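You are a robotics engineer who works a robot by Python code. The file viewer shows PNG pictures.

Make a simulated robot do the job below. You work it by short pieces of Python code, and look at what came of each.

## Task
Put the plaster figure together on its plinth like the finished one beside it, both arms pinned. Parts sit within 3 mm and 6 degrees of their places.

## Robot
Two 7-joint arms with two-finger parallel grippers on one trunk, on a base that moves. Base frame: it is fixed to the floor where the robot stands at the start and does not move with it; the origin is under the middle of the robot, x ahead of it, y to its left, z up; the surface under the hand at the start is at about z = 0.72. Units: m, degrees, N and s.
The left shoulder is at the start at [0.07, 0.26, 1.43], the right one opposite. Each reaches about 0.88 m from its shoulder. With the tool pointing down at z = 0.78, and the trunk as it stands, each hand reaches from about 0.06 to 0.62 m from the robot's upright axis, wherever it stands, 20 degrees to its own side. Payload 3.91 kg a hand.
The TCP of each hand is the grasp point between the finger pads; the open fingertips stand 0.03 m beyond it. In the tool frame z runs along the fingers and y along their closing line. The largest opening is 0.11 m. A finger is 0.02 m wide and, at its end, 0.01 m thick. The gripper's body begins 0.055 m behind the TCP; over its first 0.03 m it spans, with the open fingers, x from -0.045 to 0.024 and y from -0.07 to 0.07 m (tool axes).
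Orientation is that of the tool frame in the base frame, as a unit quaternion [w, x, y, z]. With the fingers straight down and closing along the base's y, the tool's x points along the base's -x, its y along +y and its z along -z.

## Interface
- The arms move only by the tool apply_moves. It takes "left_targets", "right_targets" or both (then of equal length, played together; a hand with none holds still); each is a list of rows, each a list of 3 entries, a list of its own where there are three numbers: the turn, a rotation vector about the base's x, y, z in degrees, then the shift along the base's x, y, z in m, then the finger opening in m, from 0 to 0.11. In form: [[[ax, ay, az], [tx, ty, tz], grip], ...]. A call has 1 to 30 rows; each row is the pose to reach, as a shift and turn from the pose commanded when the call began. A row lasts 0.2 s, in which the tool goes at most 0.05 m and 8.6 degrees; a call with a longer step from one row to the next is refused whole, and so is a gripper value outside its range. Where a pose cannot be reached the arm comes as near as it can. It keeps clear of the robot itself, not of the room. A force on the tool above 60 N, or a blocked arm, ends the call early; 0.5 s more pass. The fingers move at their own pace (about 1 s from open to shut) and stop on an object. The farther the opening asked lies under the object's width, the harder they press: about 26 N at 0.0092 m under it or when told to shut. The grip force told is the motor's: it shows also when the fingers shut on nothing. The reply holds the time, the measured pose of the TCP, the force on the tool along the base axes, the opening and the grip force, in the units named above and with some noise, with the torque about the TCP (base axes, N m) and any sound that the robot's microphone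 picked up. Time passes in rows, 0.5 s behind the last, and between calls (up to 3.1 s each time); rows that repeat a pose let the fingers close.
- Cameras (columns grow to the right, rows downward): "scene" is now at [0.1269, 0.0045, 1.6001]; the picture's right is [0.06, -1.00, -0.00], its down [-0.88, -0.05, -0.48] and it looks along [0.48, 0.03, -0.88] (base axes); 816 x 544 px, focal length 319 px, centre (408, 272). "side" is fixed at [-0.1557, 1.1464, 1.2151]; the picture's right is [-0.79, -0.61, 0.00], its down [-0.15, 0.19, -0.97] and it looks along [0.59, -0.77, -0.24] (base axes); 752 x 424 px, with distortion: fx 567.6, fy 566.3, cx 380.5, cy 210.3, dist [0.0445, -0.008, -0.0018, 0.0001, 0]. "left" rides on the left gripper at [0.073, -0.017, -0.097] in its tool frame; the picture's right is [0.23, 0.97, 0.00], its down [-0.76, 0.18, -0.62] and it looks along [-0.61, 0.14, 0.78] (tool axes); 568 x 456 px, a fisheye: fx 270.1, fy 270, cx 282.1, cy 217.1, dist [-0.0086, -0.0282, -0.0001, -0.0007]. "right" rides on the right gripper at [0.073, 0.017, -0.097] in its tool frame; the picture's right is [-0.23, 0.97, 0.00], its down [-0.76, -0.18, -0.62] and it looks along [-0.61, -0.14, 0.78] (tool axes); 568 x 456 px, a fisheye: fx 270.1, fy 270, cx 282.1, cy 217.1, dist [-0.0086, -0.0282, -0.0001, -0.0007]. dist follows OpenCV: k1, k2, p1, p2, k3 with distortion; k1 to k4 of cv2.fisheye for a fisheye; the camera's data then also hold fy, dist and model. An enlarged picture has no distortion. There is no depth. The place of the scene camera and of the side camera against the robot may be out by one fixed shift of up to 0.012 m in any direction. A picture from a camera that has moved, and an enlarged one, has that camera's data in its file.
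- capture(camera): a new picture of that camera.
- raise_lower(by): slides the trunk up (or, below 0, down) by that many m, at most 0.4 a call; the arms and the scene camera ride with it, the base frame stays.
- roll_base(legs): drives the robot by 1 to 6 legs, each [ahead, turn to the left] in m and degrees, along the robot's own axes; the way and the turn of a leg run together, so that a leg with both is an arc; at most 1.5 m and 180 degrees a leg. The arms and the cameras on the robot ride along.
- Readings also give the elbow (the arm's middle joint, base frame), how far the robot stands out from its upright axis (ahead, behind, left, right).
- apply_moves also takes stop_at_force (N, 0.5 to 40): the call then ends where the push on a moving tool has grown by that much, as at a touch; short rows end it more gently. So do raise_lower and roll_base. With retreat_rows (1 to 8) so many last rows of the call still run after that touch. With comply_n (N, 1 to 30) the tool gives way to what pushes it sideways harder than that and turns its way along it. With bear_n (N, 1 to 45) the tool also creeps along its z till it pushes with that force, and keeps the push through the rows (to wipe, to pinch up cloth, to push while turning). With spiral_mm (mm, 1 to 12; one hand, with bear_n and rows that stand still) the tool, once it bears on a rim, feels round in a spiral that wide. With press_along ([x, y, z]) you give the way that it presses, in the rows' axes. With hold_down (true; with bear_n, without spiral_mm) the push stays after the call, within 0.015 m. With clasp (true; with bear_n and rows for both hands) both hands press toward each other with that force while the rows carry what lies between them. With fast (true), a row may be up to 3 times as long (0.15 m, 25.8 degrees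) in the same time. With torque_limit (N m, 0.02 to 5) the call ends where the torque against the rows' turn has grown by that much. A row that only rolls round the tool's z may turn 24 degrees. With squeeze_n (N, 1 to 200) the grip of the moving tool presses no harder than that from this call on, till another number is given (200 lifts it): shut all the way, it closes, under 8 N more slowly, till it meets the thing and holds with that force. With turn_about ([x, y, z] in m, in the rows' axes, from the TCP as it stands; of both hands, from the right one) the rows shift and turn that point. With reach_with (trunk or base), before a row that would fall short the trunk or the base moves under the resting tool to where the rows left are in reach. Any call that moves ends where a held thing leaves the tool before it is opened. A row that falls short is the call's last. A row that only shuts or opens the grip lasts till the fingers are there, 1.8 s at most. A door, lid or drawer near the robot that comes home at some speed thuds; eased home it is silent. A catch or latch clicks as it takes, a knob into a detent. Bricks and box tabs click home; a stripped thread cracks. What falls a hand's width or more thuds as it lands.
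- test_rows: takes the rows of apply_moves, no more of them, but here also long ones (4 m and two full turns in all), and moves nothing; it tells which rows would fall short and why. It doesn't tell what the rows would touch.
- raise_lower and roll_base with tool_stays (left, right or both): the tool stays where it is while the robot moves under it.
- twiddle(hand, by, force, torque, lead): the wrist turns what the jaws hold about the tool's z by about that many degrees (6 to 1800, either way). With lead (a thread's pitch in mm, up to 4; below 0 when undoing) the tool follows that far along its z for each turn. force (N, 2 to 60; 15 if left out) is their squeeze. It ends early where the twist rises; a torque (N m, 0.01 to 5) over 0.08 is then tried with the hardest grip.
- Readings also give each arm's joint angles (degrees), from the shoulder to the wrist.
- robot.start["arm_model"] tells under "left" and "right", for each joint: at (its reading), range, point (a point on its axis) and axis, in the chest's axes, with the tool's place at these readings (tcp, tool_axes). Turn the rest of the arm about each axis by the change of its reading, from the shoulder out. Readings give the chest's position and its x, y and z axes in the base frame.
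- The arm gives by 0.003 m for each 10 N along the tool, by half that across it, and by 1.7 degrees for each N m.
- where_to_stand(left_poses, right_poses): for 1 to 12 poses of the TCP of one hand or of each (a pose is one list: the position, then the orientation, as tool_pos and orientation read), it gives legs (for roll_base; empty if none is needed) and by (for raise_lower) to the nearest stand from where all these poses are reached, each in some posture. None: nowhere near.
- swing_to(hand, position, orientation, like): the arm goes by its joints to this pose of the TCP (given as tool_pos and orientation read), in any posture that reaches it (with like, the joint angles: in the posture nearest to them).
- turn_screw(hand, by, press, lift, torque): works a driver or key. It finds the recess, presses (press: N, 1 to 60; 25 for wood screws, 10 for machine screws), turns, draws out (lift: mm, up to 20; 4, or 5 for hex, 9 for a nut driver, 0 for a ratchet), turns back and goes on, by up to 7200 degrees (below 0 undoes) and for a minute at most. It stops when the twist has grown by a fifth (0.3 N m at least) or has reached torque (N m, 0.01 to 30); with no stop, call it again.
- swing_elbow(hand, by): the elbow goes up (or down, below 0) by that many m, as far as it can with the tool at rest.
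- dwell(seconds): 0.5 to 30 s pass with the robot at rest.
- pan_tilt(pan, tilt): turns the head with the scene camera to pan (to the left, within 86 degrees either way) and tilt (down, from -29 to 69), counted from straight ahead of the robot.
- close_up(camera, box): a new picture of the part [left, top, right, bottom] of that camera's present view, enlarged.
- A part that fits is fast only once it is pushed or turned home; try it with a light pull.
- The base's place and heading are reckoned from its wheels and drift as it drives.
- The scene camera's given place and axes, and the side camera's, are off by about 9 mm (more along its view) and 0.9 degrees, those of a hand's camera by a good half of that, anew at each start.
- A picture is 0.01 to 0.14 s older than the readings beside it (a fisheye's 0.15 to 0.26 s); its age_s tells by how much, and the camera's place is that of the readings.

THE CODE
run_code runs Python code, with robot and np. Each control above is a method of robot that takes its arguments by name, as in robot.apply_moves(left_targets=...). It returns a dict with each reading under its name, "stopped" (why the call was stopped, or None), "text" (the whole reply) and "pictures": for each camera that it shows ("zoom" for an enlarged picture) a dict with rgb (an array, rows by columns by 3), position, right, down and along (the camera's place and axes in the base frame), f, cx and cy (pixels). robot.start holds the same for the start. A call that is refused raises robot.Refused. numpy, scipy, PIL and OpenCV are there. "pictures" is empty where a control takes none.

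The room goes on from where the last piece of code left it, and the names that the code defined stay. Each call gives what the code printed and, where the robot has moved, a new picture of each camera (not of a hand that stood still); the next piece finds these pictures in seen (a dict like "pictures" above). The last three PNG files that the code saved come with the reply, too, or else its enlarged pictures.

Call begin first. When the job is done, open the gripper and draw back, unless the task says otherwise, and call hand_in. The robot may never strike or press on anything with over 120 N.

Request:
begin()

```text
The code runs in /workdir/runs/start0.
time: 0.0
left_tool_pos: [0.6295, 0.0591, 1.1009]
left_orientation: [0.0, 0.0, 1.0, 0.0]
left_wrist_force: [-0.1, -0.2, 0.9]
left_ft_torque: [-0.03, 0.01, 0.02]
left_opening: 0.11
left_grasp_force: 0.1
left_joint angles: [45.3, -14.5, -12.9, 66.7, -1.8, -113.8, 21.0]
left_elbow: [0.3507, 0.1605, 1.1957]
right_tool_pos: [0.4946, -0.3409, 1.0004]
right_orientation: [0.0, 0.0, 1.0, 0.0]
right_wrist_force: [0.0, 0.1, -0.5]
right_ft_torque: [0.04, 0.01, 0.02]
right_opening: 0.1101
right_grasp_force: 0.1
right_joint angles: [61.8, 44.5, -76.3, 91.4, -83.6, -19.8, 133.4]
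right_elbow: [0.33, -0.5032, 1.3011]
trunk travel left (down, up): [-0.94, 0.0]
robot x, y, heading: [-0.0012, -0.0009, -0.1]
stands out: [0.679, 0.284, 0.329, 0.581]
chest position: [0.0013, -0.0001, 1.4302]
chest axes: [[1.0, 0.0, -0.0002], [0.0, 1.0, 0.0002], [0.0002, -0.0002, 1.0]]
head pan, tilt: [3.5, 61.5]
at 0 s; pictures: scene, right, left, side
```

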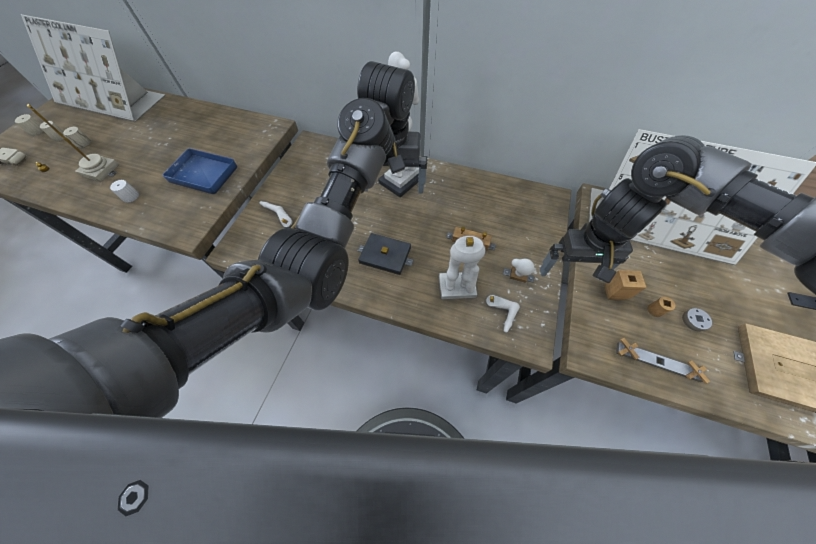

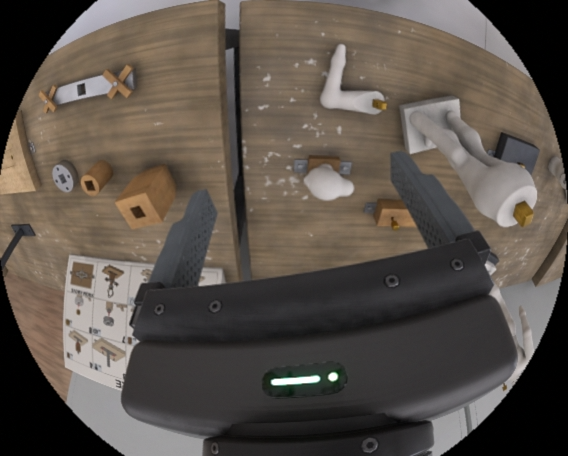

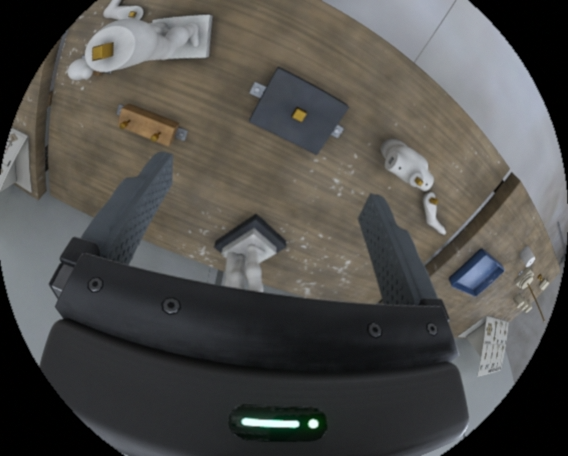

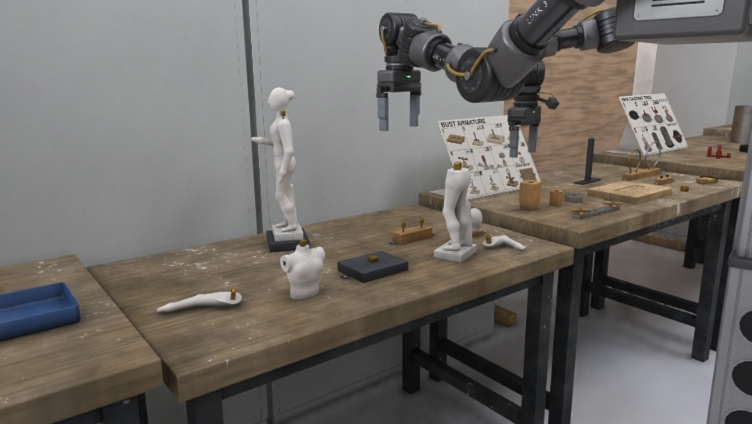

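```python
from PIL import Image
import cv2
print(robot.start.keys())
print(robot.start['arm_model'])
for k,v in robot.start['pictures'].items():
    print(k,{a:b for a,b in v.items() if a!='rgb'})
def zoom(cam,box,name):
    r=robot.close_up(camera=cam,box=box)
    p=r['pictures']['zoom']
    Image.fromarray(p['rgb']).save(name)
    print(name,p['rgb'].shape,{a:b for a,b in p.items() if a!='rgb'})
    return p
z1=zoom('side',[220,75,350,260],'z1.png')
z2=zoom('side',[150,220,340,330],'z2.png')
z3=zoom('side',[330,150,540,290],'z3.png')
```

```text
dict_keys(['stopped', 'text', 'time', 'left_tool_pos', 'left_orientation', 'left_wrist_force', 'left_ft_torque', 'left_opening', 'left_grasp_force', 'left_joint angles', 'left_elbow', 'right_tool_pos', 'right_orientation', 'right_wrist_force', 'right_ft_torque', 'right_opening', 'right_grasp_force', 'right_joint angles', 'right_elbow', 'trunk travel left (down, up)', 'robot x, y, heading', 'stands out', 'chest position', 'chest axes', 'head pan, tilt', 'pictures', 'arm_model'])
{'left': {'at': [45.27, -14.5, -12.94, 66.74, -1.8, -113.79, 20.97], 'range': [[-66.0, 170.0], [-23.0, 147.0], [-147.0, 147.0], [2.0, 144.0], [-84.0, 84.0], [-115.0, 115.0], [-172.0, 172.0]], 'point': [[0.0697, 0.188, 0.0001], [0.0697, 0.2604, 0.0], [0.1478, 0.232, -0.0773], [0.35, 0.1589, -0.235], [0.5625, 0.0852, -0.1698], [0.6287, 0.0598, -0.1385], [0.6287, 0.0598, -0.1935]], 'axis': [[0.0, -1.0, 0.0002], [0.7037, 0.0001, 0.7105], [-0.6879, 0.2506, 0.6812], [-0.3311, -0.9435, 0.0128], [-0.3768, 0.1446, 0.9149], [-0.358, -0.9337, 0.0001], [-0.0003, 0.0003, 1.0]], 'slides': [False, False, False, False, False, False, False], 'tcp': [0.6288, 0.0598, -0.3285], 'tool_axes': [[-1.0, 0.0001, -0.0003], [0.0001, 1.0, -0.0003], [0.0003, -0.0003, -1.0]]}, 'right':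 {'at': [61.83, 44.48, -76.28, 91.38, -83.64, -19.85, 133.38], 'range': [[-66.0, 170.0], [-23.0, 147.0], [-147.0, 147.0], [2.0, 144.0], [-84.0, 84.0], [-115.0, 115.0], [-172.0, 172.0]], 'point': [[0.0697, -0.1875, 0.0001], [0.0697, -0.2599, 0.0001], [0.1411, -0.3394, -0.0381], [0.3298, -0.5035, -0.1307], [0.5115, -0.36, -0.1654], [0.4935, -0.3409, -0.2383], [0.4935, -0.3409, -0.2933]], 'axis': [[0.0, -1.0, 0.0002], [-0.4719, -0.0002, -0.8816], [0.6291, -0.7007, -0.3366], [0.312, -0.1691, 0.9349], [0.6461, -0.6837, -0.3392], [0.7268, 0.6868, 0.0001], [0.0003, -0.0001, -1.0]], 'slides': [False, False, False, False, False, False, False], 'tcp': [0.4935, -0.3409, -0.4283], 'tool_axes': [[-1.0, 0.0, -0.0003], [0.0, 1.0, -0.0001], [0.0003, -0.0001, -1.0]]}}
scene {'position': array([0.1269, 0.0045, 1.6001]), 'right': array([ 6.180e-02, -9.981e-01, -2.000e-04]), 'down': array([-0.8772, -0.0543, -0.4771]), 'along': array([ 0.4761,  0.0297, -0.8789]), 'f': 318.7, 'cx': 408.0, 'cy': 272.0, 'age_s': 0.04}
right {'position': array([ 0.42  , -0.3229,  1.0983]), 'right': array([0.2285, 0.9735, 0.0021]), 'down': array([ 0.7618, -0.1802,  0.6223]), 'along': array([ 0.6062, -0.1406, -0.7827]), 'f': 270.1, 'cx': 282.1, 'cy': 217.1, 'fy': 270.0, 'dist': array([-0.0086, -0.0282, -0.0001, -0.0007]), 'model': 'fisheye', 'age_s': 0.174}
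left {'position': array([0.5576, 0.0425, 1.1983]), 'right': array([-0.2266,  0.974 ,  0.001 ]), 'down': array([0.7621, 0.1767, 0.6228]), 'along': array([ 0.6064,  0.1419, -0.7823]), 'f': 270.1, 'cx': 282.1, 'cy': 217.1, 'fy': 270.0, 'dist': array([-0.0086, -0.0282, -0.0001, -0.0007]), 'model': 'fisheye', 'age_s': 0.218}
side {'position': array([-0.1557,  1.1464,  1.2151]), 'right': array([-0.7916, -0.611 ,  0.    ]), 'down': array([-0.1494,  0.1936, -0.9696]), 'along': array([ 0.5925, -0.7676, -0.2445]), 'f': 567.6, 'cx': 380.5, 'cy': 210.3, 'fy': 566.3, 'dist': array([ 0.0445, -0.008 , -0.0018,  0.0001,  0.    ]), 'model': 'radial', 'age_s': 0.026}
z1.png (421, 752, 3) {'position': array([-0.1557,  1.1464,  1.2151]), 'right': array([-0.7916, -0.611 ,  0.    ]), 'down': array([-0.1494,  0.1936, -0.9696]), 'along': array([ 0.5925, -0.7676, -0.2445]), 'f': 1291.1, 'cx': 592.3, 'cy': 307.2, 'age_s': 0.026}
z2.png (421, 752, 3) {'position': array([-0.1557,  1.1464,  1.2151]), 'right': array([-0.7916, -0.611 ,  0.    ]), 'down': array([-0.1494,  0.1936, -0.9696]), 'along': array([ 0.5925, -0.7676, -0.2445]), 'f': 2168.1, 'cx': 890.4, 'cy': -37.4, 'age_s': 0.026}
z3.png (421, 752, 3) {'position': array([-0.1557,  1.1464,  1.2151]), 'right': array([-0.7916, -0.611 ,  0.    ]), 'down': array([-0.1494,  0.1936, -0.9696]), 'along': array([ 0.5925, -0.7676, -0.2445]), 'f': 1703.6, 'cx': 213.1, 'cy': 180.9, 'age_s': 0.026}
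at 0 s; pictures: z1.png, z2.png, z3.png
```

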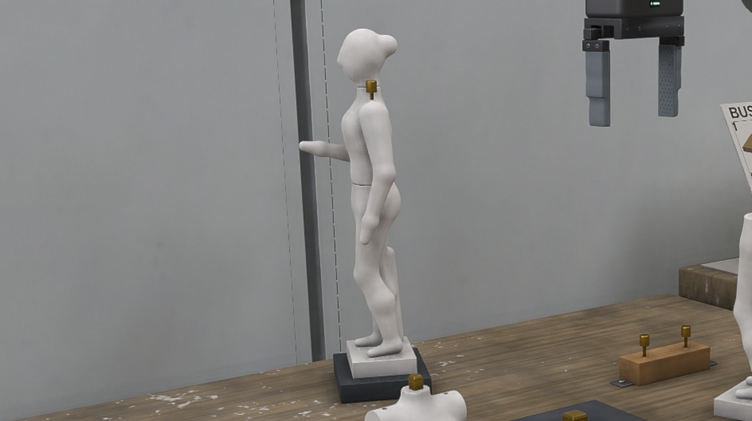

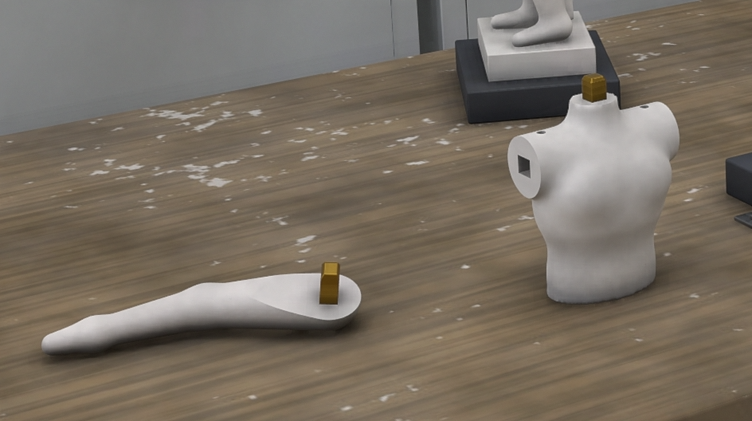

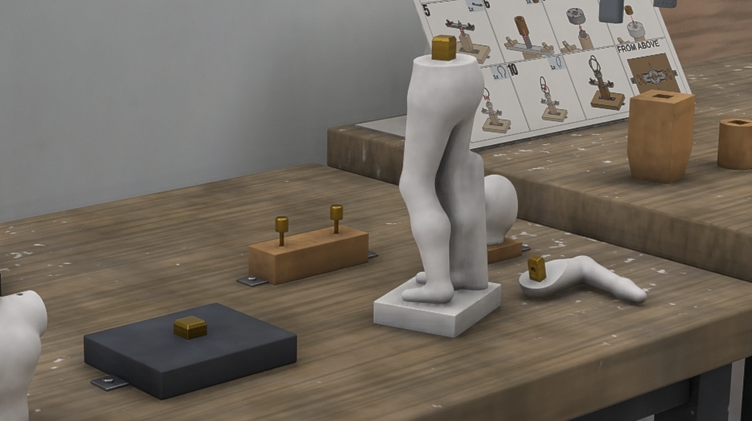

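```python
z4=zoom('scene',[420,205,560,345],'z1.png')
z5=zoom('left',[40,0,360,180],'z2.png')
z6=zoom('right',[270,30,560,250],'z3.png')
```

```text
z1.png (544, 816, 3) {'position': array([0.1269, 0.0045, 1.6001]), 'right': array([ 6.180e-02, -9.981e-01, -2.000e-04]), 'down': array([-0.8772, -0.0543, -0.4771]), 'along': array([ 0.4761,  0.0297, -0.8789]), 'f': 1238.5, 'cx': 89.4, 'cy': 260.3, 'age_s': 0.04}
z2.png (568, 568, 3) {'position': array([0.5576, 0.0425, 1.1983]), 'right': array([-0.2266,  0.974 ,  0.001 ]), 'down': array([0.7621, 0.1767, 0.6228]), 'along': array([ 0.6064,  0.1419, -0.7823]), 'f': 222.9, 'cx': 477.8, 'cy': 477.8, 'age_s': 0.218}
z3.png (568, 568, 3) {'position': array([ 0.42  , -0.3229,  1.0983]), 'right': array([0.2285, 0.9735, 0.0021]), 'down': array([ 0.7618, -0.1802,  0.6223]), 'along': array([ 0.6062, -0.1406, -0.7827]), 'f': 239.5, 'cx': 54.3, 'cy': 513.4, 'age_s': 0.174}
at 0 s; pictures: z1.png, z2.png, z3.png
```

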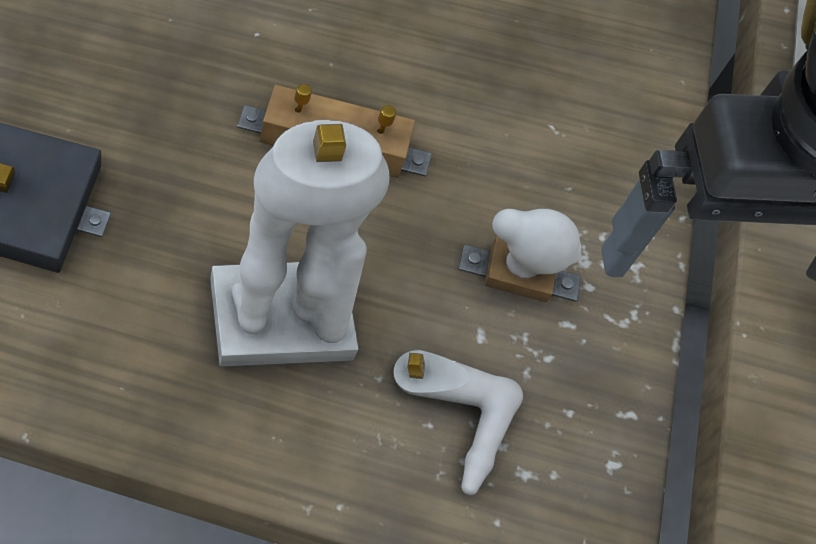

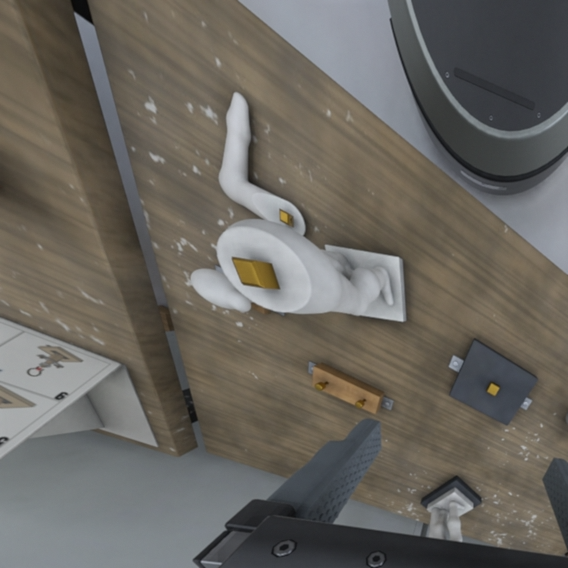

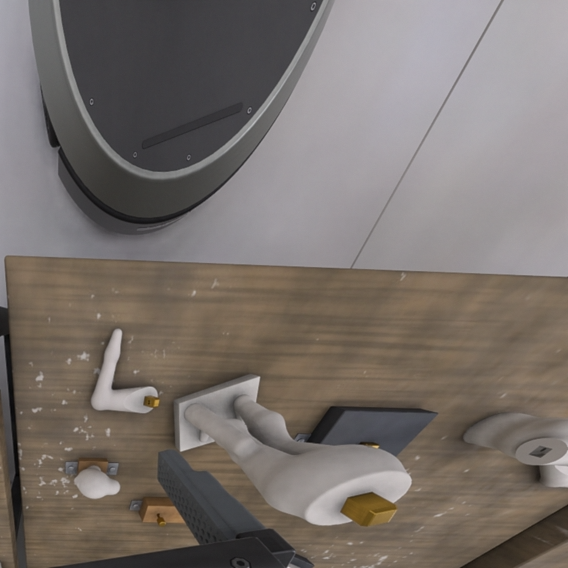

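```python
from scipy.spatial.transform import Rotation as Rot
np.set_printoptions(precision=4,suppress=True,linewidth=160)
def camR(p): return np.array([p['right'],p['down'],p['along']],float)
def ray(p,u,v):
    f=p['f'];fy=p.get('fy',f)
    K=np.array([[f,0,p['cx']],[0,fy,p['cy']],[0,0,1.]])
    m=p.get('model')
    if m=='fisheye':
        x=(u-p['cx'])/f;y=(v-p['cy'])/fy
        td=np.hypot(x,y);t=td;k=p['dist']
        for i in range(30):
            g=t*(1+k[0]*t**2+k[1]*t**4+k[2]*t**6+k[3]*t**8)-td
            dg=1+3*k[0]*t**2+5*k[1]*t**4+7*k[2]*t**6+9*k[3]*t**8
            t-=g/dg
        d=np.array([np.sin(t)*x/max(td,1e-9),np.sin(t)*y/max(td,1e-9),np.cos(t)])
    elif m=='radial':
        x,y=cv2.undistortPoints(np.array([[[u,v]]],float),K,np.array(p['dist'],float))[0,0]
        d=np.array([x,y,1.])
    else:
        d=np.array([(u-p['cx'])/f,(v-p['cy'])/fy,1.])
    d=camR(p).T@d
    return np.array(p['position'],float),d/np.linalg.norm(d)
def proj(p,X):
    X=np.atleast_2d(np.array(X,float))
    c=(X-np.array(p['position']))@camR(p).T
    f=p['f'];fy=p.get('fy',f);m=p.get('model')
    if m=='fisheye':
        r=np.hypot(c[:,0],c[:,1]);t=np.arctan2(r,c[:,2]);k=p['dist']
        td=t*(1+k[0]*t**2+k[1]*t**4+k[2]*t**6+k[3]*t**8)
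        x=td*c[:,0]/np.maximum(r,1e-12);y=td*c[:,1]/np.maximum(r,1e-12)
    else:
        x=c[:,0]/c[:,2];y=c[:,1]/c[:,2]
        if m=='radial':
            k=p['dist'];r2=x*x+y*y;s=1+k[0]*r2+k[1]*r2*r2+k[4]*r2**3
            x,y=x*s+2*k[2]*x*y+k[3]*(r2+2*x*x),y*s+k[2]*(r2+2*y*y)+2*k[3]*x*y
    return np.stack([f*x+p['cx'],fy*y+p['cy']],1)
def onz(p,u,v,z):
    o,d=ray(p,u,v);return o+d*(z-o[2])/d[2]
def tri(*obs):
    A=np.zeros((3,3));b=np.zeros(3);rs=[]
    for p,u,v in obs:
        o,d=ray(p,u,v);M=np.eye(3)-np.outer(d,d);A+=M;b+=M@o;rs.append((o,M))
    X=np.linalg.solve(A,b)
    return X,np.array([np.linalg.norm(M@(X-o)) for o,M in rs])
P0=robot.start['pictures']
print('plinth tenon',tri((P0['scene'],386,249),(P0['left'],299,114),(P0['side'],373,257)))
print('legs tenon',tri((P0['scene'],470,240),(P0['left'],101,51),(P0['side'],457,163),(P0['right'],526,214)))
print('torso tenon',tri((P0['left'],418,182),(P0['side'],303,241)))
print('model head',tri((P0['scene'],396,57),(P0['side'],278,92)))
print('str arm tenon',tri((P0['left'],434,201),(P0['side'],233,290)))
print('bent arm tenon',tri((z4,416,358),(z3,537,259),(P0['right'],384,105)))
print('pin1',tri((z4,303,92),(z3,281,218)))
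print('pin2',tri((z4,388,112),(z3,336,207)))
print('head',tri((z4,545,240),(z3,495,205),(P0['right'],323,183)))
print('plinth corners',[onz(P0['left'],u,v,0.745) for u,v in [(280,67),(349,105),(318,154),(251,120)]])
print('model plinth',[onz(z1,u,v,0.72) for u,v in [(341,403),(432,394),(334,378)]])
```

```text
plinth tenon (array([0.672 , 0.1035, 0.7567]), array([0.0098, 0.0077, 0.0033]))
legs tenon (array([ 0.574 , -0.1225,  0.9683]), array([0.0091, 0.0067, 0.0069, 0.0049]))
torso tenon (array([0.7067, 0.3082, 0.8459]), array([0.0009, 0.0009]))
model head (array([0.9998, 0.0908, 1.1474]), array([0.0035, 0.0035]))
str arm tenon (array([0.7788, 0.4452, 0.7563]), array([0.0007, 0.0007]))
bent arm tenon (array([ 0.5204, -0.2128,  0.7653]), array([0.0073, 0.0009, 0.0069]))
pin1 (array([ 0.7418, -0.1295,  0.7827]), array([0.0056, 0.0056]))
pin2 (array([ 0.7255, -0.1978,  0.7823]), array([0.0047, 0.0047]))
head (array([ 0.616 , -0.3118,  0.7803]), array([0.0055, 0.0017, 0.0039]))
plinth corners [array([0.6085, 0.0513, 0.745 ]), array([0.6429, 0.181 , 0.745 ]), array([0.7488, 0.1556, 0.745 ]), array([0.7114, 0.0233, 0.745 ])]
model plinth [array([0.995, 0.154, 0.72 ]), array([0.9326, 0.0613, 0.72  ]), array([1.0796, 0.0907, 0.72  ])]
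at 0 s; pictures: none, as the robot has not moved
```

```python
def q2R(q): return Rot.from_quat([q[1],q[2],q[3],q[0]]).as_matrix()
def R2q(R):
    q=Rot.from_matrix(R).as_quat();return [float(q[3]),float(q[0]),float(q[1]),float(q[2])]
def Rz(a): return Rot.from_euler('z',a,degrees=True).as_matrix()
def Ry(a): return Rot.from_euler('y',a,degrees=True).as_matrix()
def Rx(a): return Rot.from_euler('x',a,degrees=True).as_matrix()
DOWN=np.diag([-1.,1,-1])
S={'last':robot.start}
CMD={h:[np.array(robot.start[h+'_tool_pos']),q2R(robot.start[h+'_orientation']),0.11] for h in('left','right')}
def meas(h,r=None):
    r=r or S['last'];return np.array(r[h+'_tool_pos']),q2R(r[h+'_orientation'])
def sync(h=None):
    for k in ([h] if h else ['left','right']):
        p,R=meas(k);CMD[k][0]=p;CMD[k][1]=R
def show(h,r=None):
    r=r or S['last']
    print(h,'t',r['time'],'pos',np.array(r[h+'_tool_pos']),'q',np.array(r[h+'_orientation']),'F',r[h+'_wrist_force'],'T',r[h+'_ft_torque'],'open',r[h+'_opening'],'gf',r[h+'_grasp_force'],'J',r[h+'_joint angles'],'stopped',r['stopped'])
def mkrows(h,pos=None,R=None,grip=None,step=0.03,astep=6.,hold=0,n=None):
    p0,R0,g0=CMD[h]
    pos=p0 if pos is None else np.array(pos,float);R=R0 if R is None else R;grip=g0 if grip is None else grip
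    rv=Rot.from_matrix(R@R0.T).as_rotvec(degrees=True);d=pos-p0
    if n is None: n=int(max(1,np.ceil(np.linalg.norm(d)/step-1e-9),np.ceil(np.linalg.norm(rv)/astep-1e-9)))
    rows=[[(rv*i/n).tolist(),(d*i/n).tolist(),float(grip)] for i in range(1,n+1)]
    rows+= [rows[-1]]*hold
    return rows,pos,R,grip
def move(h,pos=None,R=None,grip=None,step=0.03,astep=6.,hold=0,quiet=False,**kw):
    rows,pos,R,grip=mkrows(h,pos,R,grip,step,astep,hold)
    if len(rows)>30:
        k=int(np.ceil(len(rows)/26));p0,R0,_=[np.copy(a) for a in CMD[h]]
        rv=Rot.from_matrix(R@R0.T).as_rotvec()
        for i in range(1,k+1):
            r=move(h,p0+(pos-p0)*i/k,Rot.from_rotvec(rv*i/k).as_matrix()@R0,grip,step,astep,hold if i==k else 0,quiet or i<k,**kw)
            if r['stopped']: break
        return r
    r=robot.apply_moves(**{h+'_targets':rows},**kw);S['last']=r
    CMD[h]=[pos,R,grip]
    pm,Rm=meas(h)
    err=np.linalg.norm(pm-pos);ae=np.degrees(Rot.from_matrix(Rm@R.T).magnitude())
    if r['stopped'] or any(k in kw for k in('bear_n','comply_n','spiral_mm')): sync(h)
    if r['stopped'] or err>0.004 or ae>1.5: print('  !! stopped',r['stopped'],'err',round(err,4),round(ae,2))
    if not quiet: show(h)
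    return r
def test(h,pos=None,R=None):
    rows,_,_,_=mkrows(h,pos,R,None,step=0.05,astep=8.)
    if len(rows)>30: rows,_,_,_=mkrows(h,pos,R,None,n=30)
    r=robot.test_rows(**{h+'_targets':rows});print(r['text']);return r
test('left',[0.55,0.42,1.12])
r=move('left',[0.55,0.42,1.12])
print(r['text'])
```

```text
left hand would fall short: row 1, 2, 3, 4, 5, 6, 7, 8 (row 1: joint 6 at its end (1 is at the shoulder); short by 0.035 m and 0.0 degrees; another posture of the arm reaches the last pose; with reach_with the robot looks for a place from which the rows are in reach)
  !! stopped stopped in row 2 (left hand): the arm was blocked (arm near the robot's body); the commanded pose is now the measured one err 0.3702 0.11
left t 0.7 pos [0.6304 0.0591 1.1012] q [0.    0.    1.    0.001] F [-0.8, 0.5, 0.3] T [0.05, 0.0, 0.01] open 0.11 gf 0.2 J [45.3, -14.5, -13.0, 66.6, -1.8, -113.7, 20.9] stopped stopped in row 2 (left hand): the arm was blocked (arm near the robot's body); the commanded pose is now the measured one
time: 0.7
left_tool_pos: [0.6304, 0.0591, 1.1012]
left_orientation: [0.0, 0.0, 1.0, 0.001]
left_wrist_force: [-0.8, 0.5, 0.3]
left_ft_torque: [0.05, 0.0, 0.01]
left_opening: 0.11
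left_grasp_force: 0.2
left_joint angles: [45.3, -14.5, -13.0, 66.6, -1.8, -113.7, 20.9]
left_elbow: [0.3514, 0.1591, 1.1961]
left hand out of reach, approached as far as the arm can: row 1 (row 1: joint 6 at its end (1 is at the shoulder); short by 0.01 m and 0.0 degrees)
right_tool_pos: [0.4949, -0.3414, 1.0]
right_orientation: [0.0, 0.0, 1.0, 0.0]
right_wrist_force: [0.2, 0.2, -0.2]
right_ft_torque: [-0.01, 0.04, 0.0]
right_opening: 0.1101
right_grasp_force: 0.0
right_joint angles: [61.8, 44.5, -76.3, 91.3, -83.6, -19.8, 133.3]
right_elbow: [0.33, -0.5032, 1.3011]
left joints allow a turn about the tool's z of: [0.0, -180.0]
trunk travel left (down, up): [-0.94, 0.0]
robot x, y, heading: [-0.0012, -0.0009, -0.1]
stands out: [0.679, 0.284, 0.329, 0.581]
chest position: [0.0014, -0.0006, 1.4302]
chest axes: [[1.0, 0.0, -0.0003], [0.0, 1.0, 0.0006], [0.0003, -0.0006, 1.0]]
head pan, tilt: [3.5, 61.5]
stops so far: 1
stopped in row 2 (left hand): the arm was blocked (arm near the robot's body); the commanded pose is now the measured one
at 1 s; pictures: scene, side
```

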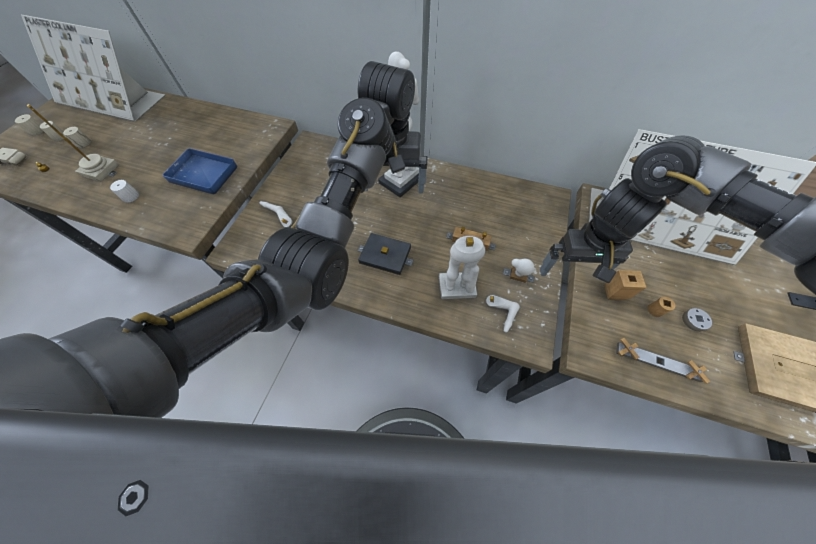

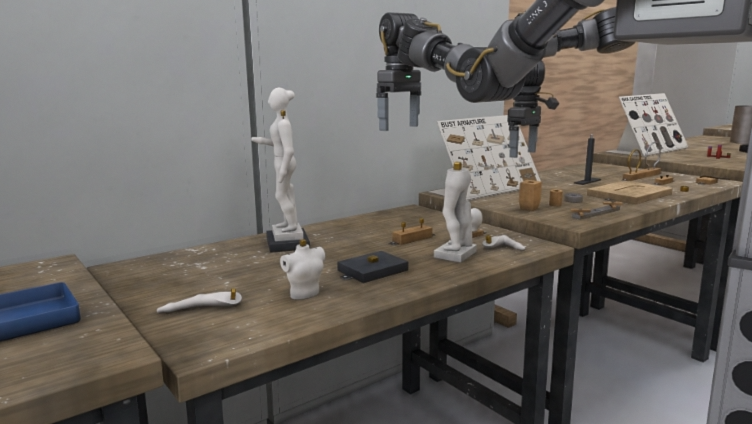

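```python
from scipy.optimize import least_squares
AM=robot.start['arm_model']
def chest(r=None):
    r=r or S['last'];return np.array(r['chest position']),np.array(r['chest axes']).T
def rotm(a,t):
    K=np.array([[0,-a[2],a[1]],[a[2],0,-a[0]],[-a[1],a[0],0]]);return np.eye(3)+np.sin(t)*K+(1-np.cos(t))*K@K
def fkc(h,q):
    m=AM[h];R=np.eye(3);t=np.zeros(3);pts=[];axs=[]
    for i in range(7):
        a=np.array(m['axis'][i]);a=a/np.linalg.norm(a);p=np.array(m['point'][i])
        pts.append(R@p+t);axs.append(R@a)
        Ri=rotm(a,np.radians(q[i]-m['at'][i]))
        t=R@(p-Ri@p)+t;R=R@Ri
    return R@np.array(m['tcp'])+t,R@np.array(m['tool_axes']).T,np.array(pts),np.array(axs)
def fk(h,q,ch=None):
    c,C=ch or chest();p,R,pts,ax=fkc(h,q);return C@p+c,C@R,pts@C.T+c
def ik(h,pos,R,q0,ch=None,w=0.0,iters=60):
    c,C=ch or chest();pt=C.T@(np.array(pos)-c);Rt=C.T@R
    rg=np.array(AM[h]['range']);lo=rg[:,0]+3;hi=rg[:,1]-3;mid=rg.mean(1);span=(rg[:,1]-rg[:,0])/2
    q=np.clip(np.array(q0,float),lo,hi)
    for it in range(iters):
        p,Rr,pts,ax=fkc(h,q)
        e=np.r_[pt-p,0.3*Rot.from_matrix(Rt@Rr.T).as_rotvec()]
        J=np.vstack([np.cross(ax,p-pts).T,0.3*ax.T])
        Jp=J.T@np.linalg.inv(J@J.T+1e-4*np.eye(6))
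        dq=Jp@e
        if w and it<iters-10:
            x=(q-mid)/span
            dq+=(np.eye(7)-Jp@J)@(-w*x**3)
        m=np.abs(dq).max()
        if m>0.3:dq*=0.3/m
        q=np.clip(q+np.degrees(dq),lo,hi)
        if not w and np.linalg.norm(e)<1e-4:break
    p,Rr,_,_=fkc(h,q)
    e=np.linalg.norm(pt-p)+0.3*Rot.from_matrix(Rt@Rr.T).magnitude()
    return q,e
def margin(h,q):
    rg=np.array(AM[h]['range']);return np.minimum(q-rg[:,0],rg[:,1]-q).min()
def iks(h,pos,R,ch=None,n=16,seed=0,pr=True):
    rng=np.random.default_rng(seed);rg=np.array(AM[h]['range']);out=[]
    for i in range(n):
        q,e=ik(h,pos,R,rng.uniform(rg[:,0],rg[:,1]),ch,w=0.3)
        if e<1e-3 and not any(np.abs(q-o).max()<12 for o in out): out.append(q)
    out.sort(key=lambda q:-margin(h,q))
    if pr:
        for q in out: print('  ',np.round(q),'margin',round(margin(h,q)),'elbow',fk(h,q,ch)[2][3])
    return out
for h in('left','right'):
    print(fk(h,S['last'][h+'_joint angles'])[:2])
    print(fkc(h,np.zeros(7)))
import time;t=time.time()
iks('left',[0.5,0.40,1.08],DOWN);print(time.time()-t)
iks('right',[0.4946,-0.34,1.0],DOWN)
```

```text
(array([0.6303, 0.0592, 1.1011]), array([[-1.    ,  0.0021, -0.0001],
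       [ 0.0021,  1.    ,  0.0013],
       [ 0.0001,  0.0013, -1.    ]]))
(array([ 0.0698,  0.2602, -0.8779]), array([[-1.    ,  0.0001,  0.0002],
       [ 0.0001,  1.    , -0.0003],
       [-0.0002, -0.0003, -1.    ]]), array([[ 0.0697,  0.188 ,  0.0001],
       [ 0.0696,  0.2604,  0.    ],
       [ 0.0697,  0.2604, -0.1135],
       [ 0.1007,  0.2603, -0.3783],
       [ 0.0697,  0.2602, -0.6104],
       [ 0.0697,  0.2602, -0.6879],
       [ 0.0697,  0.2602, -0.7429]]), array([[ 0.    , -1.    ,  0.0002],
       [ 1.    , -0.    ,  0.0001],
       [-0.0002,  0.0003,  1.    ],
       [-0.0001, -1.    ,  0.0003],
       [ 1.    , -0.0001,  0.    ],
       [-0.0002, -1.    ,  0.0002],
       [-0.0002,  0.0003,  1.    ]]))
(array([ 0.4946, -0.3416,  1.0011]), array([[-1.    ,  0.0003, -0.0011],
       [ 0.0003,  1.    ,  0.0008],
       [ 0.0011,  0.0008, -1.    ]]))
(array([ 0.0698, -0.26  , -0.8778]), array([[-1.    , -0.0001,  0.0004],
       [-0.0001,  1.    , -0.0001],
       [-0.0004, -0.0001, -1.    ]]), array([[ 0.0697, -0.1875,  0.0001],
       [ 0.0697, -0.2599,  0.0001],
       [ 0.0697, -0.2599, -0.1134],
       [ 0.1008, -0.26  , -0.3782],
       [ 0.0698, -0.26  , -0.6103],
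       [ 0.0697, -0.26  , -0.6878],
       [ 0.0698, -0.26  , -0.7428]]), array([[ 0.    , -1.    ,  0.0002],
       [-1.    , -0.    , -0.0002],
       [ 0.0002, -0.0001, -1.    ],
       [ 0.    , -1.    ,  0.0001],
       [-1.    , -0.0001, -0.0003],
       [ 0.0001, -1.    ,  0.    ],
       [ 0.0004, -0.0001, -1.    ]]))
   [  87.   52. -103.   97.  -75.   -4.  135.] margin 9 elbow [0.3249 0.5414 1.41  ]
0.5620284080505371
at 1 s; pictures: none, as the robot has not moved
```

```python
def ik(h,pos,R,q0,ch=None,w=0.0,qref=None):
    c,C=ch or chest();pt=C.T@(np.array(pos)-c);Rt=C.T@R
    rg=np.array(AM[h]['range']);lo=rg[:,0]+1;hi=rg[:,1]-1;mid=rg.mean(1);span=(rg[:,1]-rg[:,0])/2
    q=np.clip(np.array(q0,float),lo+.01,hi-.01)
    def res(q,w):
        p,Rr,pts,ax=fkc(h,q)
        x=(q-mid)/span
        return np.r_[p-pt,0.3*Rot.from_matrix(Rr@Rt.T).as_rotvec(),w*x**3]
    def jac(q,w):
        p,Rr,pts,ax=fkc(h,q);x=(q-mid)/span
        return np.vstack([np.cross(ax,p-pts).T*np.pi/180,0.3*ax.T*np.pi/180,np.diag(w*3*x**2/span)])
    if w: q=least_squares(res,q,jac,bounds=(lo,hi),args=(w,),max_nfev=60).x
    s=least_squares(res,q,jac,bounds=(lo,hi),args=(0.0005 if w else 0,),max_nfev=40)
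    return s.x,np.linalg.norm(s.fun[:6])
def iks(h,pos,R,ch=None,n=12,seed=0,pr=True):
    rng=np.random.default_rng(seed);rg=np.array(AM[h]['range']);out=[]
    for i in range(n):
        q,e=ik(h,pos,R,rng.uniform(rg[:,0],rg[:,1])*0.7+0.3*rg.mean(1),ch,w=0.02)
        if e<1e-3 and not any(np.abs(q-o).max()<12 for o in out): out.append(q)
    out.sort(key=lambda q:-margin(h,q))
    if pr:
        print(h,np.array(pos),len(out))
        for q in out: print('  ',np.round(q),'margin',round(margin(h,q)),'elbow',fk(h,q,ch)[2][3])
    return out
t=time.time()
iks('left',[0.5,0.40,1.08],DOWN);print(time.time()-t)
iks('right',[0.4946,-0.34,1.0],DOWN)
iks('left',[0.5,0.0,1.1],DOWN)
iks('left',[0.5,0.0,1.1],Rz(-90)@DOWN)
iks('left',[0.5,0.0,1.0],Rz(-90)@DOWN)
iks('left',[0.5,0.2,0.85],DOWN)
a=onz(P0['scene'],205,260,0.72);b=onz(P0['scene'],552,372,0.72);print(a,b,np.degrees(np.arctan2(*(a-b)[[0,1]])))
print([onz(P0['scene'],u,v,0.72) for u,v in[(300,131),(569,189)]])
print('base front',onz(P0['scene'],410,408,0.25),onz(P0['scene'],410,408,0.35))
```

```text
left [0.5  0.4  1.08] 3
   [  94.   51. -116.   98.  -68.   -1.  137.] margin 16 elbow [0.3315 0.536  1.4364]
   [  89.  -16.  106.   97.   74.   -3. -171.] margin 1 elbow [0.4426 0.1832 1.4134]
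   [-65. 146.  18. 102. -31.  10. 150.] margin 1 elbow [0.3726 0.4635 1.5384]
0.43405795097351074
right [ 0.4946 -0.34    1.    ] 2
   [  80.   44. -109.   95.  -65.   -9.  140.] margin 19 elbow [ 0.3586 -0.5005  1.3681]
   [  87.  -20.  122.   96.   57.   -6. -165.] margin 3 elbow [ 0.4341 -0.1549  1.3961]
left [0.5 0.  1.1] 1
   [ 106.   -9. -131.   90.  -46.   16. -171.] margin 1 elbow [0.4333 0.1799 1.5113]
left [0.5 0.  1.1] 1
   [  97.   -4. -117.   87.  -63.    9.   91.] margin 19 elbow [0.4457 0.2085 1.4649]
left [0.5 0.  1. ] 2
   [  82.   -4. -115.   75.  -65.   -2.   81.] margin 19 elbow [0.4412 0.2034 1.367 ]
   [  27.  -11.  -39.   82.   25. -112.  -74.] margin 3 elbow [0.2585 0.1709 1.1124]
left [0.5  0.2  0.85] 2
   [ 18.   1.  -2.  71. -45. -88.  47.] margin 24 elbow [0.2159 0.2636 1.0795]
   [ 53.  21. -87.  65. -64. -26. 128.] margin 20 elbow [0.3646 0.3665 1.2145]
[0.6072 0.687  0.72  ] [ 0.3226 -0.3705  0.72  ] 15.06137383255161
[array([1.2383, 0.5211, 0.72  ]), array([ 0.9849, -0.5323,  0.72  ])]
base front [0.2543 0.0048 0.25  ] [0.2449 0.0048 0.35  ]
at 1 s; pictures: none, as the robot has not moved
```

```python
def jpath(h,q1,q0=None,n=9):
    q0=np.array(S['last'][h+'_joint angles']) if q0 is None else np.array(q0)
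    for s in np.linspace(0,1,n):
        p,R,pts=fk(h,q0+(np.array(q1)-q0)*s);print('  ',round(s,2),p,'z',R[:,2],'elbow',pts[3],'wrist',pts[5])
def swing(h,pos,R,like=None):
    kw={} if like is None else {'like':[float(a) for a in like]}
    r=robot.swing_to(hand=h,position=[float(a) for a in pos],orientation=R2q(R),**kw);S['last']=r
    CMD[h][0]=np.array(pos,float);CMD[h][1]=R
    if r['stopped']: sync(h)
    show(h);return r
q=iks('left',[0.5,0.42,1.1],DOWN)[0]
jpath('left',q)
r=swing('left',[0.5,0.42,1.1],DOWN,q)
print(r['text'])
```

```text
left [0.5  0.42 1.1 ] 2
   [  98.   53. -117.   98.  -69.    2.  134.] margin 15 elbow [0.3203 0.5454 1.4513]
   [-65. 138.  28. 101. -43.  10. 143.] margin 1 elbow [0.3462 0.5022 1.5284]
   0.0 [0.6303 0.0592 1.1011] z [-0.0001  0.0013 -1.    ] elbow [0.3514 0.1584 1.1953] wrist [0.6302 0.0589 1.2911]
   0.12 [0.7124 0.0846 1.1746] z [ 0.4492  0.1415 -0.8821] elbow [0.3832 0.2064 1.2209] wrist [0.627  0.0577 1.3422]
   0.25 [0.7592 0.0866 1.2432] z [ 0.7499  0.1341 -0.6479] elbow [0.4066 0.256  1.2528] wrist [0.6166 0.0611 1.3663]
   0.38 [0.7742 0.0806 1.2781] z [ 0.8822  0.0111 -0.4707] elbow [0.4203 0.3068 1.2891] wrist [0.6065 0.0785 1.3674]
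   0.5 [0.7667 0.0906 1.2687] z [ 0.8835 -0.1328 -0.4492] elbow [0.4231 0.358  1.3275] wrist [0.5987 0.1157 1.354 ]
   0.62 [0.7406 0.1355 1.2254] z [ 0.7913 -0.2037 -0.5764] elbow [0.4142 0.4087 1.3656] wrist [0.5902 0.1742 1.3349]
   0.75 [0.6915 0.2183 1.1701] z [ 0.6141 -0.1673 -0.7713] elbow [0.3936 0.4578 1.4007] wrist [0.5748 0.25   1.3166]
   0.88 [0.6116 0.3225 1.1241] z [ 0.345  -0.068  -0.9361] elbow [0.3619 0.5039 1.4301] wrist [0.546  0.3354 1.302 ]
   1.0 [0.5  0.42 1.1 ] z [ 0. -0. -1.] elbow [0.3203 0.5454 1.4513] wrist [0.4999 0.42   1.29  ]
left t 4.4 pos [0.5007 0.4192 1.0998] q [0. 0. 1. 0.] F [0.1, 0.1, -1.2] T [0.02, 0.0, -0.02] open 0.11 gf 0.0 J [95.1, 53.6, -112.9, 97.5, -70.9, 0.6, 133.5] stopped None
time: 4.4
left_tool_pos: [0.5007, 0.4192, 1.0998]
left_orientation: [0.0, 0.0, 1.0, 0.0]
left_wrist_force: [0.1, 0.1, -1.2]
left_ft_torque: [0.02, 0.0, -0.02]
left_opening: 0.11
left_grasp_force: 0.0
left_joint angles: [95.1, 53.6, -112.9, 97.5, -70.9, 0.6, 133.5]
left_elbow: [0.3196, 0.5466, 1.4418]
right_tool_pos: [0.495, -0.3406, 1.0003]
right_orientation: [0.0, 0.0, 1.0, 0.0]
right_wrist_force: [0.6, 0.4, 0.8]
right_ft_torque: [0.01, -0.02, 0.01]
right_opening: 0.1101
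right_grasp_force: 0.1
right_joint angles: [61.6, 44.3, -76.4, 91.0, -83.2, -20.0, 133.1]
right_elbow: [0.3305, -0.5035, 1.2999]
trunk travel left (down, up): [-0.94, 0.0]
robot x, y, heading: [-0.0012, -0.0009, -0.1]
stands out: [0.575, 0.284, 0.626, 0.58]
chest position: [0.001, -0.0006, 1.4321]
chest axes: [[1.0, 0.0, -0.0005], [0.0, 1.0, 0.0001], [0.0005, -0.0001, 1.0]]
head pan, tilt: [3.5, 61.5]
stops so far: 1
at 4 s; pictures: scene, left, side
```

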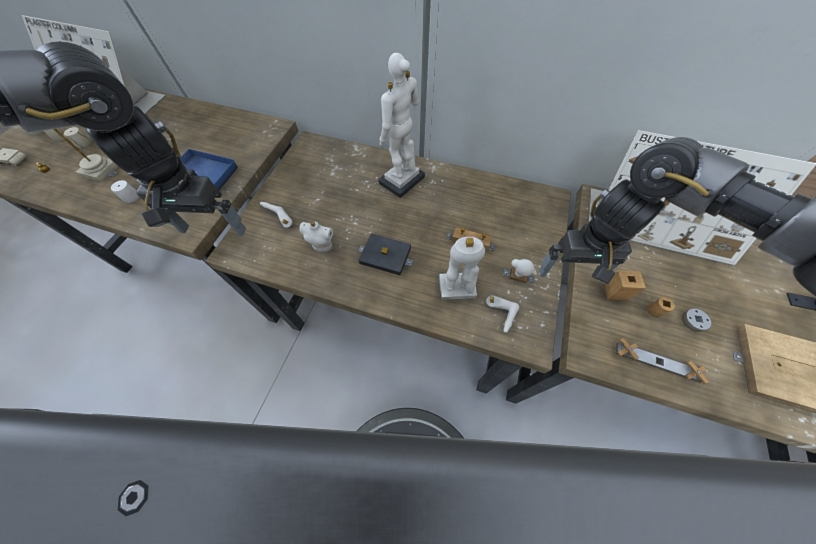

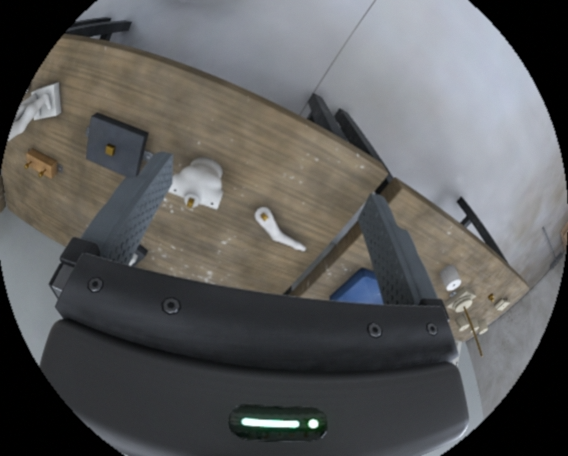

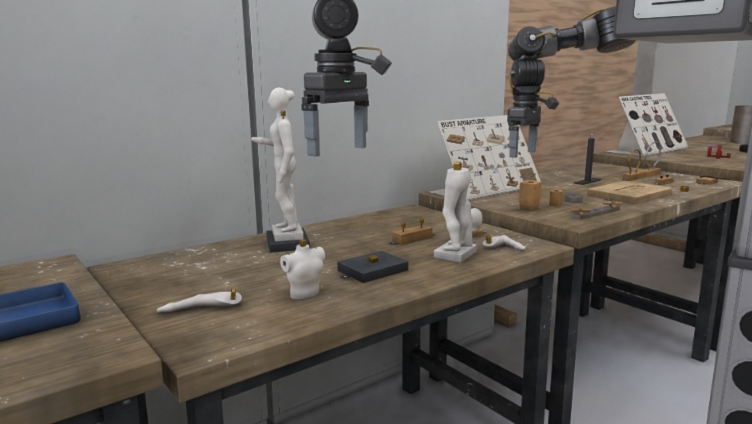

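```python
za=zoom('scene',[340,45,460,205],'z1.png')
zb=zoom('scene',[340,215,430,285],'z2.png')
zc=zoom('scene',[250,185,350,260],'z3.png')
```

```text
z1.png (544, 816, 3) {'position': array([0.1274, 0.0046, 1.6028]), 'right': array([ 0.0618, -0.9981, -0.0002]), 'down': array([-0.8773, -0.0543, -0.4768]), 'along': array([ 0.4759,  0.0296, -0.879 ]), 'f': 1083.7, 'cx': 435.2, 'cy': 771.8, 'age_s': 0.053}
z2.png (544, 816, 3) {'position': array([0.1274, 0.0046, 1.6028]), 'right': array([ 0.0618, -0.9981, -0.0002]), 'down': array([-0.8773, -0.0543, -0.4768]), 'along': array([ 0.4759,  0.0296, -0.879 ]), 'f': 2477.0, 'cx': 586.7, 'cy': 443.0, 'age_s': 0.053}
z3.png (544, 816, 3) {'position': array([0.1274, 0.0046, 1.6028]), 'right': array([ 0.0618, -0.9981, -0.0002]), 'down': array([-0.8773, -0.0543, -0.4768]), 'along': array([ 0.4759,  0.0296, -0.879 ]), 'f': 2311.9, 'cx': 1191.4, 'cy': 631.0, 'age_s': 0.053}
at 4 s; pictures: z1.png, z2.png, z3.png
```

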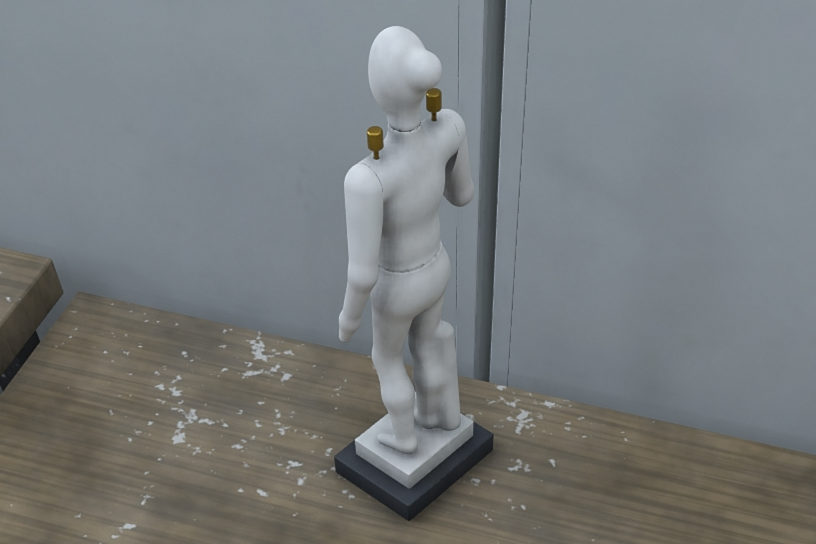

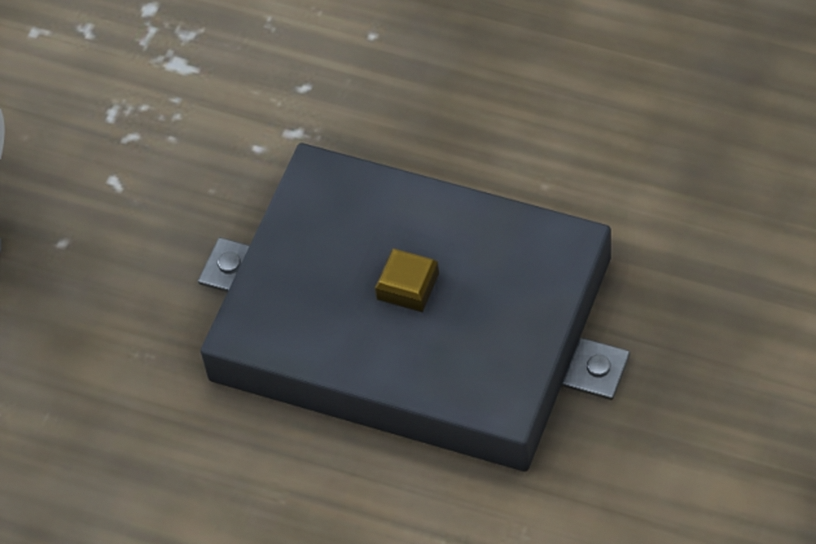

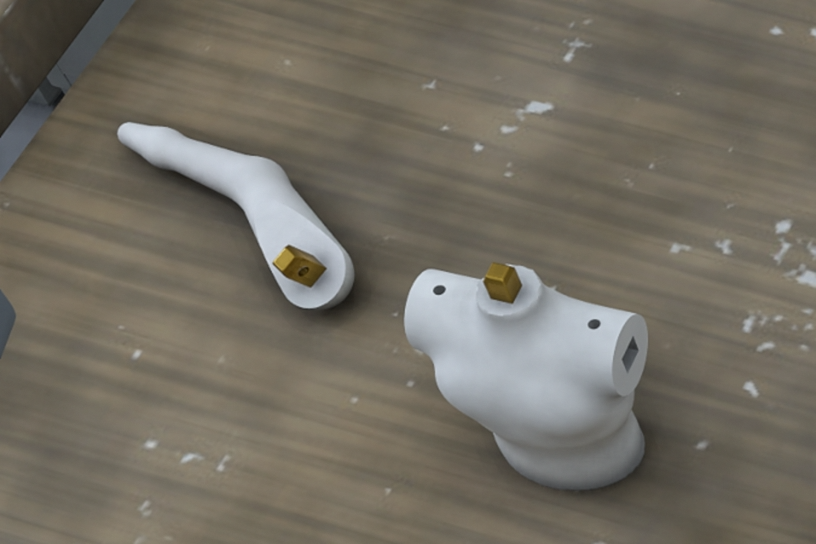

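```python
print('plinth',[onz(zb,u,v,0.745) for u,v in[(301,143),(610,226),(528,443),(201,350)]])
print('tenon',[onz(zb,u,v,0.757) for u,v in[(394,250),(436,261),(421,294),(378,283)]])
print('ref plinth',[onz(za,u,v,0.745) for u,v in[(335,457),(408,505),(494,434)]])
print('ref base',[onz(za,u,v,0.765) for u,v in[(355,440),(408,471),(473,419)]])
ch0=(np.array([0,0,1.43]),np.eye(3))
def toolR(z,x):
    z=np.array(z,float);z/=np.linalg.norm(z);x=np.array(x,float);x=x-z*(x@z);x/=np.linalg.norm(x);return np.array([x,np.cross(z,x),z]).T
def best(h,pos,R,ch=None,n=8):
    o=iks(h,pos,R,ch,n=n,pr=False)
    return (round(margin(h,o[0])),np.round(o[0]).tolist()) if o else None
for D in(0.46,0.52,0.58):
    print('D',D)
    for yaw in(0,-90,180,90):
        print(' L topdown',yaw,[best('left',[D,0,z],Rz(yaw)@DOWN,ch0) for z in(1.0,1.17)])
    for nm,x in(('cam up',[0,0,1]),('cam near',[-1,0,0]),('cam far',[1,0,0]),('cam dn',[0,0,-1])):
        print(' L side',nm,best('left',[D,0.07,1.04],toolR([0,-1,0],x),ch0))
    print(' R pins',best('right',[D+0.125,-0.21,0.78],DOWN,ch0),'head',best('right',[D+0.046,-0.41,0.79],DOWN,ch0))
```

```text
plinth [array([0.728 , 0.1626, 0.745 ]), array([0.6943, 0.0302, 0.745 ]), array([0.5904, 0.0566, 0.745 ]), array([0.6247, 0.1909, 0.745 ])]
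tenon [array([0.6694, 0.1166, 0.757 ]), array([0.6652, 0.0991, 0.757 ]), array([0.6492, 0.1037, 0.757 ]), array([0.6533, 0.1215, 0.757 ])]
ref plinth [array([0.9673, 0.1641, 0.745 ]), array([0.9049, 0.0812, 0.745 ]), array([ 1.0114, -0.0044,  0.745 ])]
ref base [array([0.9731, 0.1419, 0.765 ]), array([0.9329, 0.0828, 0.765 ]), array([1.0114, 0.019 , 0.765 ])]
D 0.46
 L topdown 0 [(1, [93.0, -10.0, -134.0, 88.0, -46.0, 4.0, -171.0]), (6, [112.0, -4.0, -120.0, 101.0, -55.0, 15.0, -166.0])]
 L topdown -90 [(19, [83.0, -4.0, -115.0, 85.0, -65.0, -5.0, 89.0]), (20, [108.0, -3.0, -115.0, 100.0, -62.0, 13.0, 102.0])]
 L topdown 180 [(19, [83.0, -4.0, -116.0, 85.0, -64.0, -5.0, -1.0]), (20, [108.0, -3.0, -115.0, 100.0, -61.0, 14.0, 12.0])]
 L topdown 90 [(19, [83.0, -4.0, -116.0, 85.0, -64.0, -5.0, -91.0]), (20, [108.0, -3.0, -115.0, 100.0, -61.0, 14.0, -77.0])]
 L side cam up (41, [48.0, 37.0, -97.0, 85.0, 8.0, 43.0, -131.0])
 L side cam near (42, [29.0, 31.0, -51.0, 82.0, -42.0, 38.0, 112.0])
 L side cam far (54, [33.0, 35.0, -63.0, 83.0, -30.0, 40.0, -61.0])
 L side cam dn (53, [33.0, 34.0, -62.0, 83.0, -31.0, 40.0, 28.0])
 R pins None head (40, [25.0, 20.0, -2.0, 44.0, -44.0, -63.0, 33.0])
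D 0.52
 L topdown 0 [(10, [78.0, -4.0, -106.0, 67.0, -72.0, -6.0, 162.0]), (1, [115.0, -9.0, -132.0, 89.0, -44.0, 25.0, -171.0])]
 L topdown -90 [(18, [82.0, -5.0, -114.0, 69.0, -65.0, 1.0, 76.0]), (19, [107.0, -4.0, -117.0, 86.0, -63.0, 18.0, 90.0])]
 L topdown 180 [(18, [82.0, -5.0, -115.0, 69.0, -65.0, 1.0, -14.0]), (19, [107.0, -4.0, -117.0, 86.0, -63.0, 19.0, 0.0])]
 L topdown 90 [(17, [82.0, -6.0, -116.0, 69.0, -64.0, 1.0, -103.0]), (19, [107.0, -4.0, -118.0, 86.0, -62.0, 19.0, -89.0])]
 L side cam up (48, [52.0, 32.0, -99.0, 71.0, 12.0, 50.0, -123.0])
 L side cam near (40, [39.0, 27.0, -57.0, 67.0, -44.0, 46.0, 110.0])
 L side cam far (52, [41.0, 29.0, -67.0, 69.0, -31.0, 48.0, -61.0])
 L side cam dn (52, [41.0, 29.0, -66.0, 69.0, -32.0, 48.0, 28.0])
 R pins None head (21, [37.0, 11.0, 12.0, 23.0, -3.0, -62.0, -14.0])
D 0.58
 L topdown 0 [(11, [76.0, -11.0, -104.0, 41.0, -73.0, -1.0, 143.0]), (9, [101.0, -7.0, -114.0, 65.0, -71.0, 21.0, 163.0])]
 L topdown -90 [(12, [80.0, -11.0, -115.0, 46.0, -67.0, 8.0, 61.0]), (15, [104.0, -8.0, -121.0, 68.0, -64.0, 25.0, 78.0])]
 L topdown 180 [(12, [80.0, -11.0, -115.0, 46.0, -66.0, 9.0, -29.0]), (15, [105.0, -8.0, -121.0, 68.0, -64.0, 25.0, -12.0])]
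 L topdown 90 [(11, [81.0, -12.0, -118.0, 47.0, -64.0, 11.0, -117.0]), (15, [105.0, -8.0, -122.0, 68.0, -63.0, 26.0, -102.0])]
 L side cam up (46, [54.0, 23.0, -100.0, 52.0, 19.0, 60.0, -113.0])
 L side cam near (40, [50.0, 20.0, -67.0, 45.0, -44.0, 58.0, 109.0])
 L side cam far (45, [50.0, 22.0, -74.0, 50.0, -29.0, 59.0, -60.0])
 L side cam dn (45, [50.0, 22.0, -74.0, 50.0, -31.0, 59.0, 29.0])
 R pins None head None
at 4 s; pictures: none, as the robot has not moved
```

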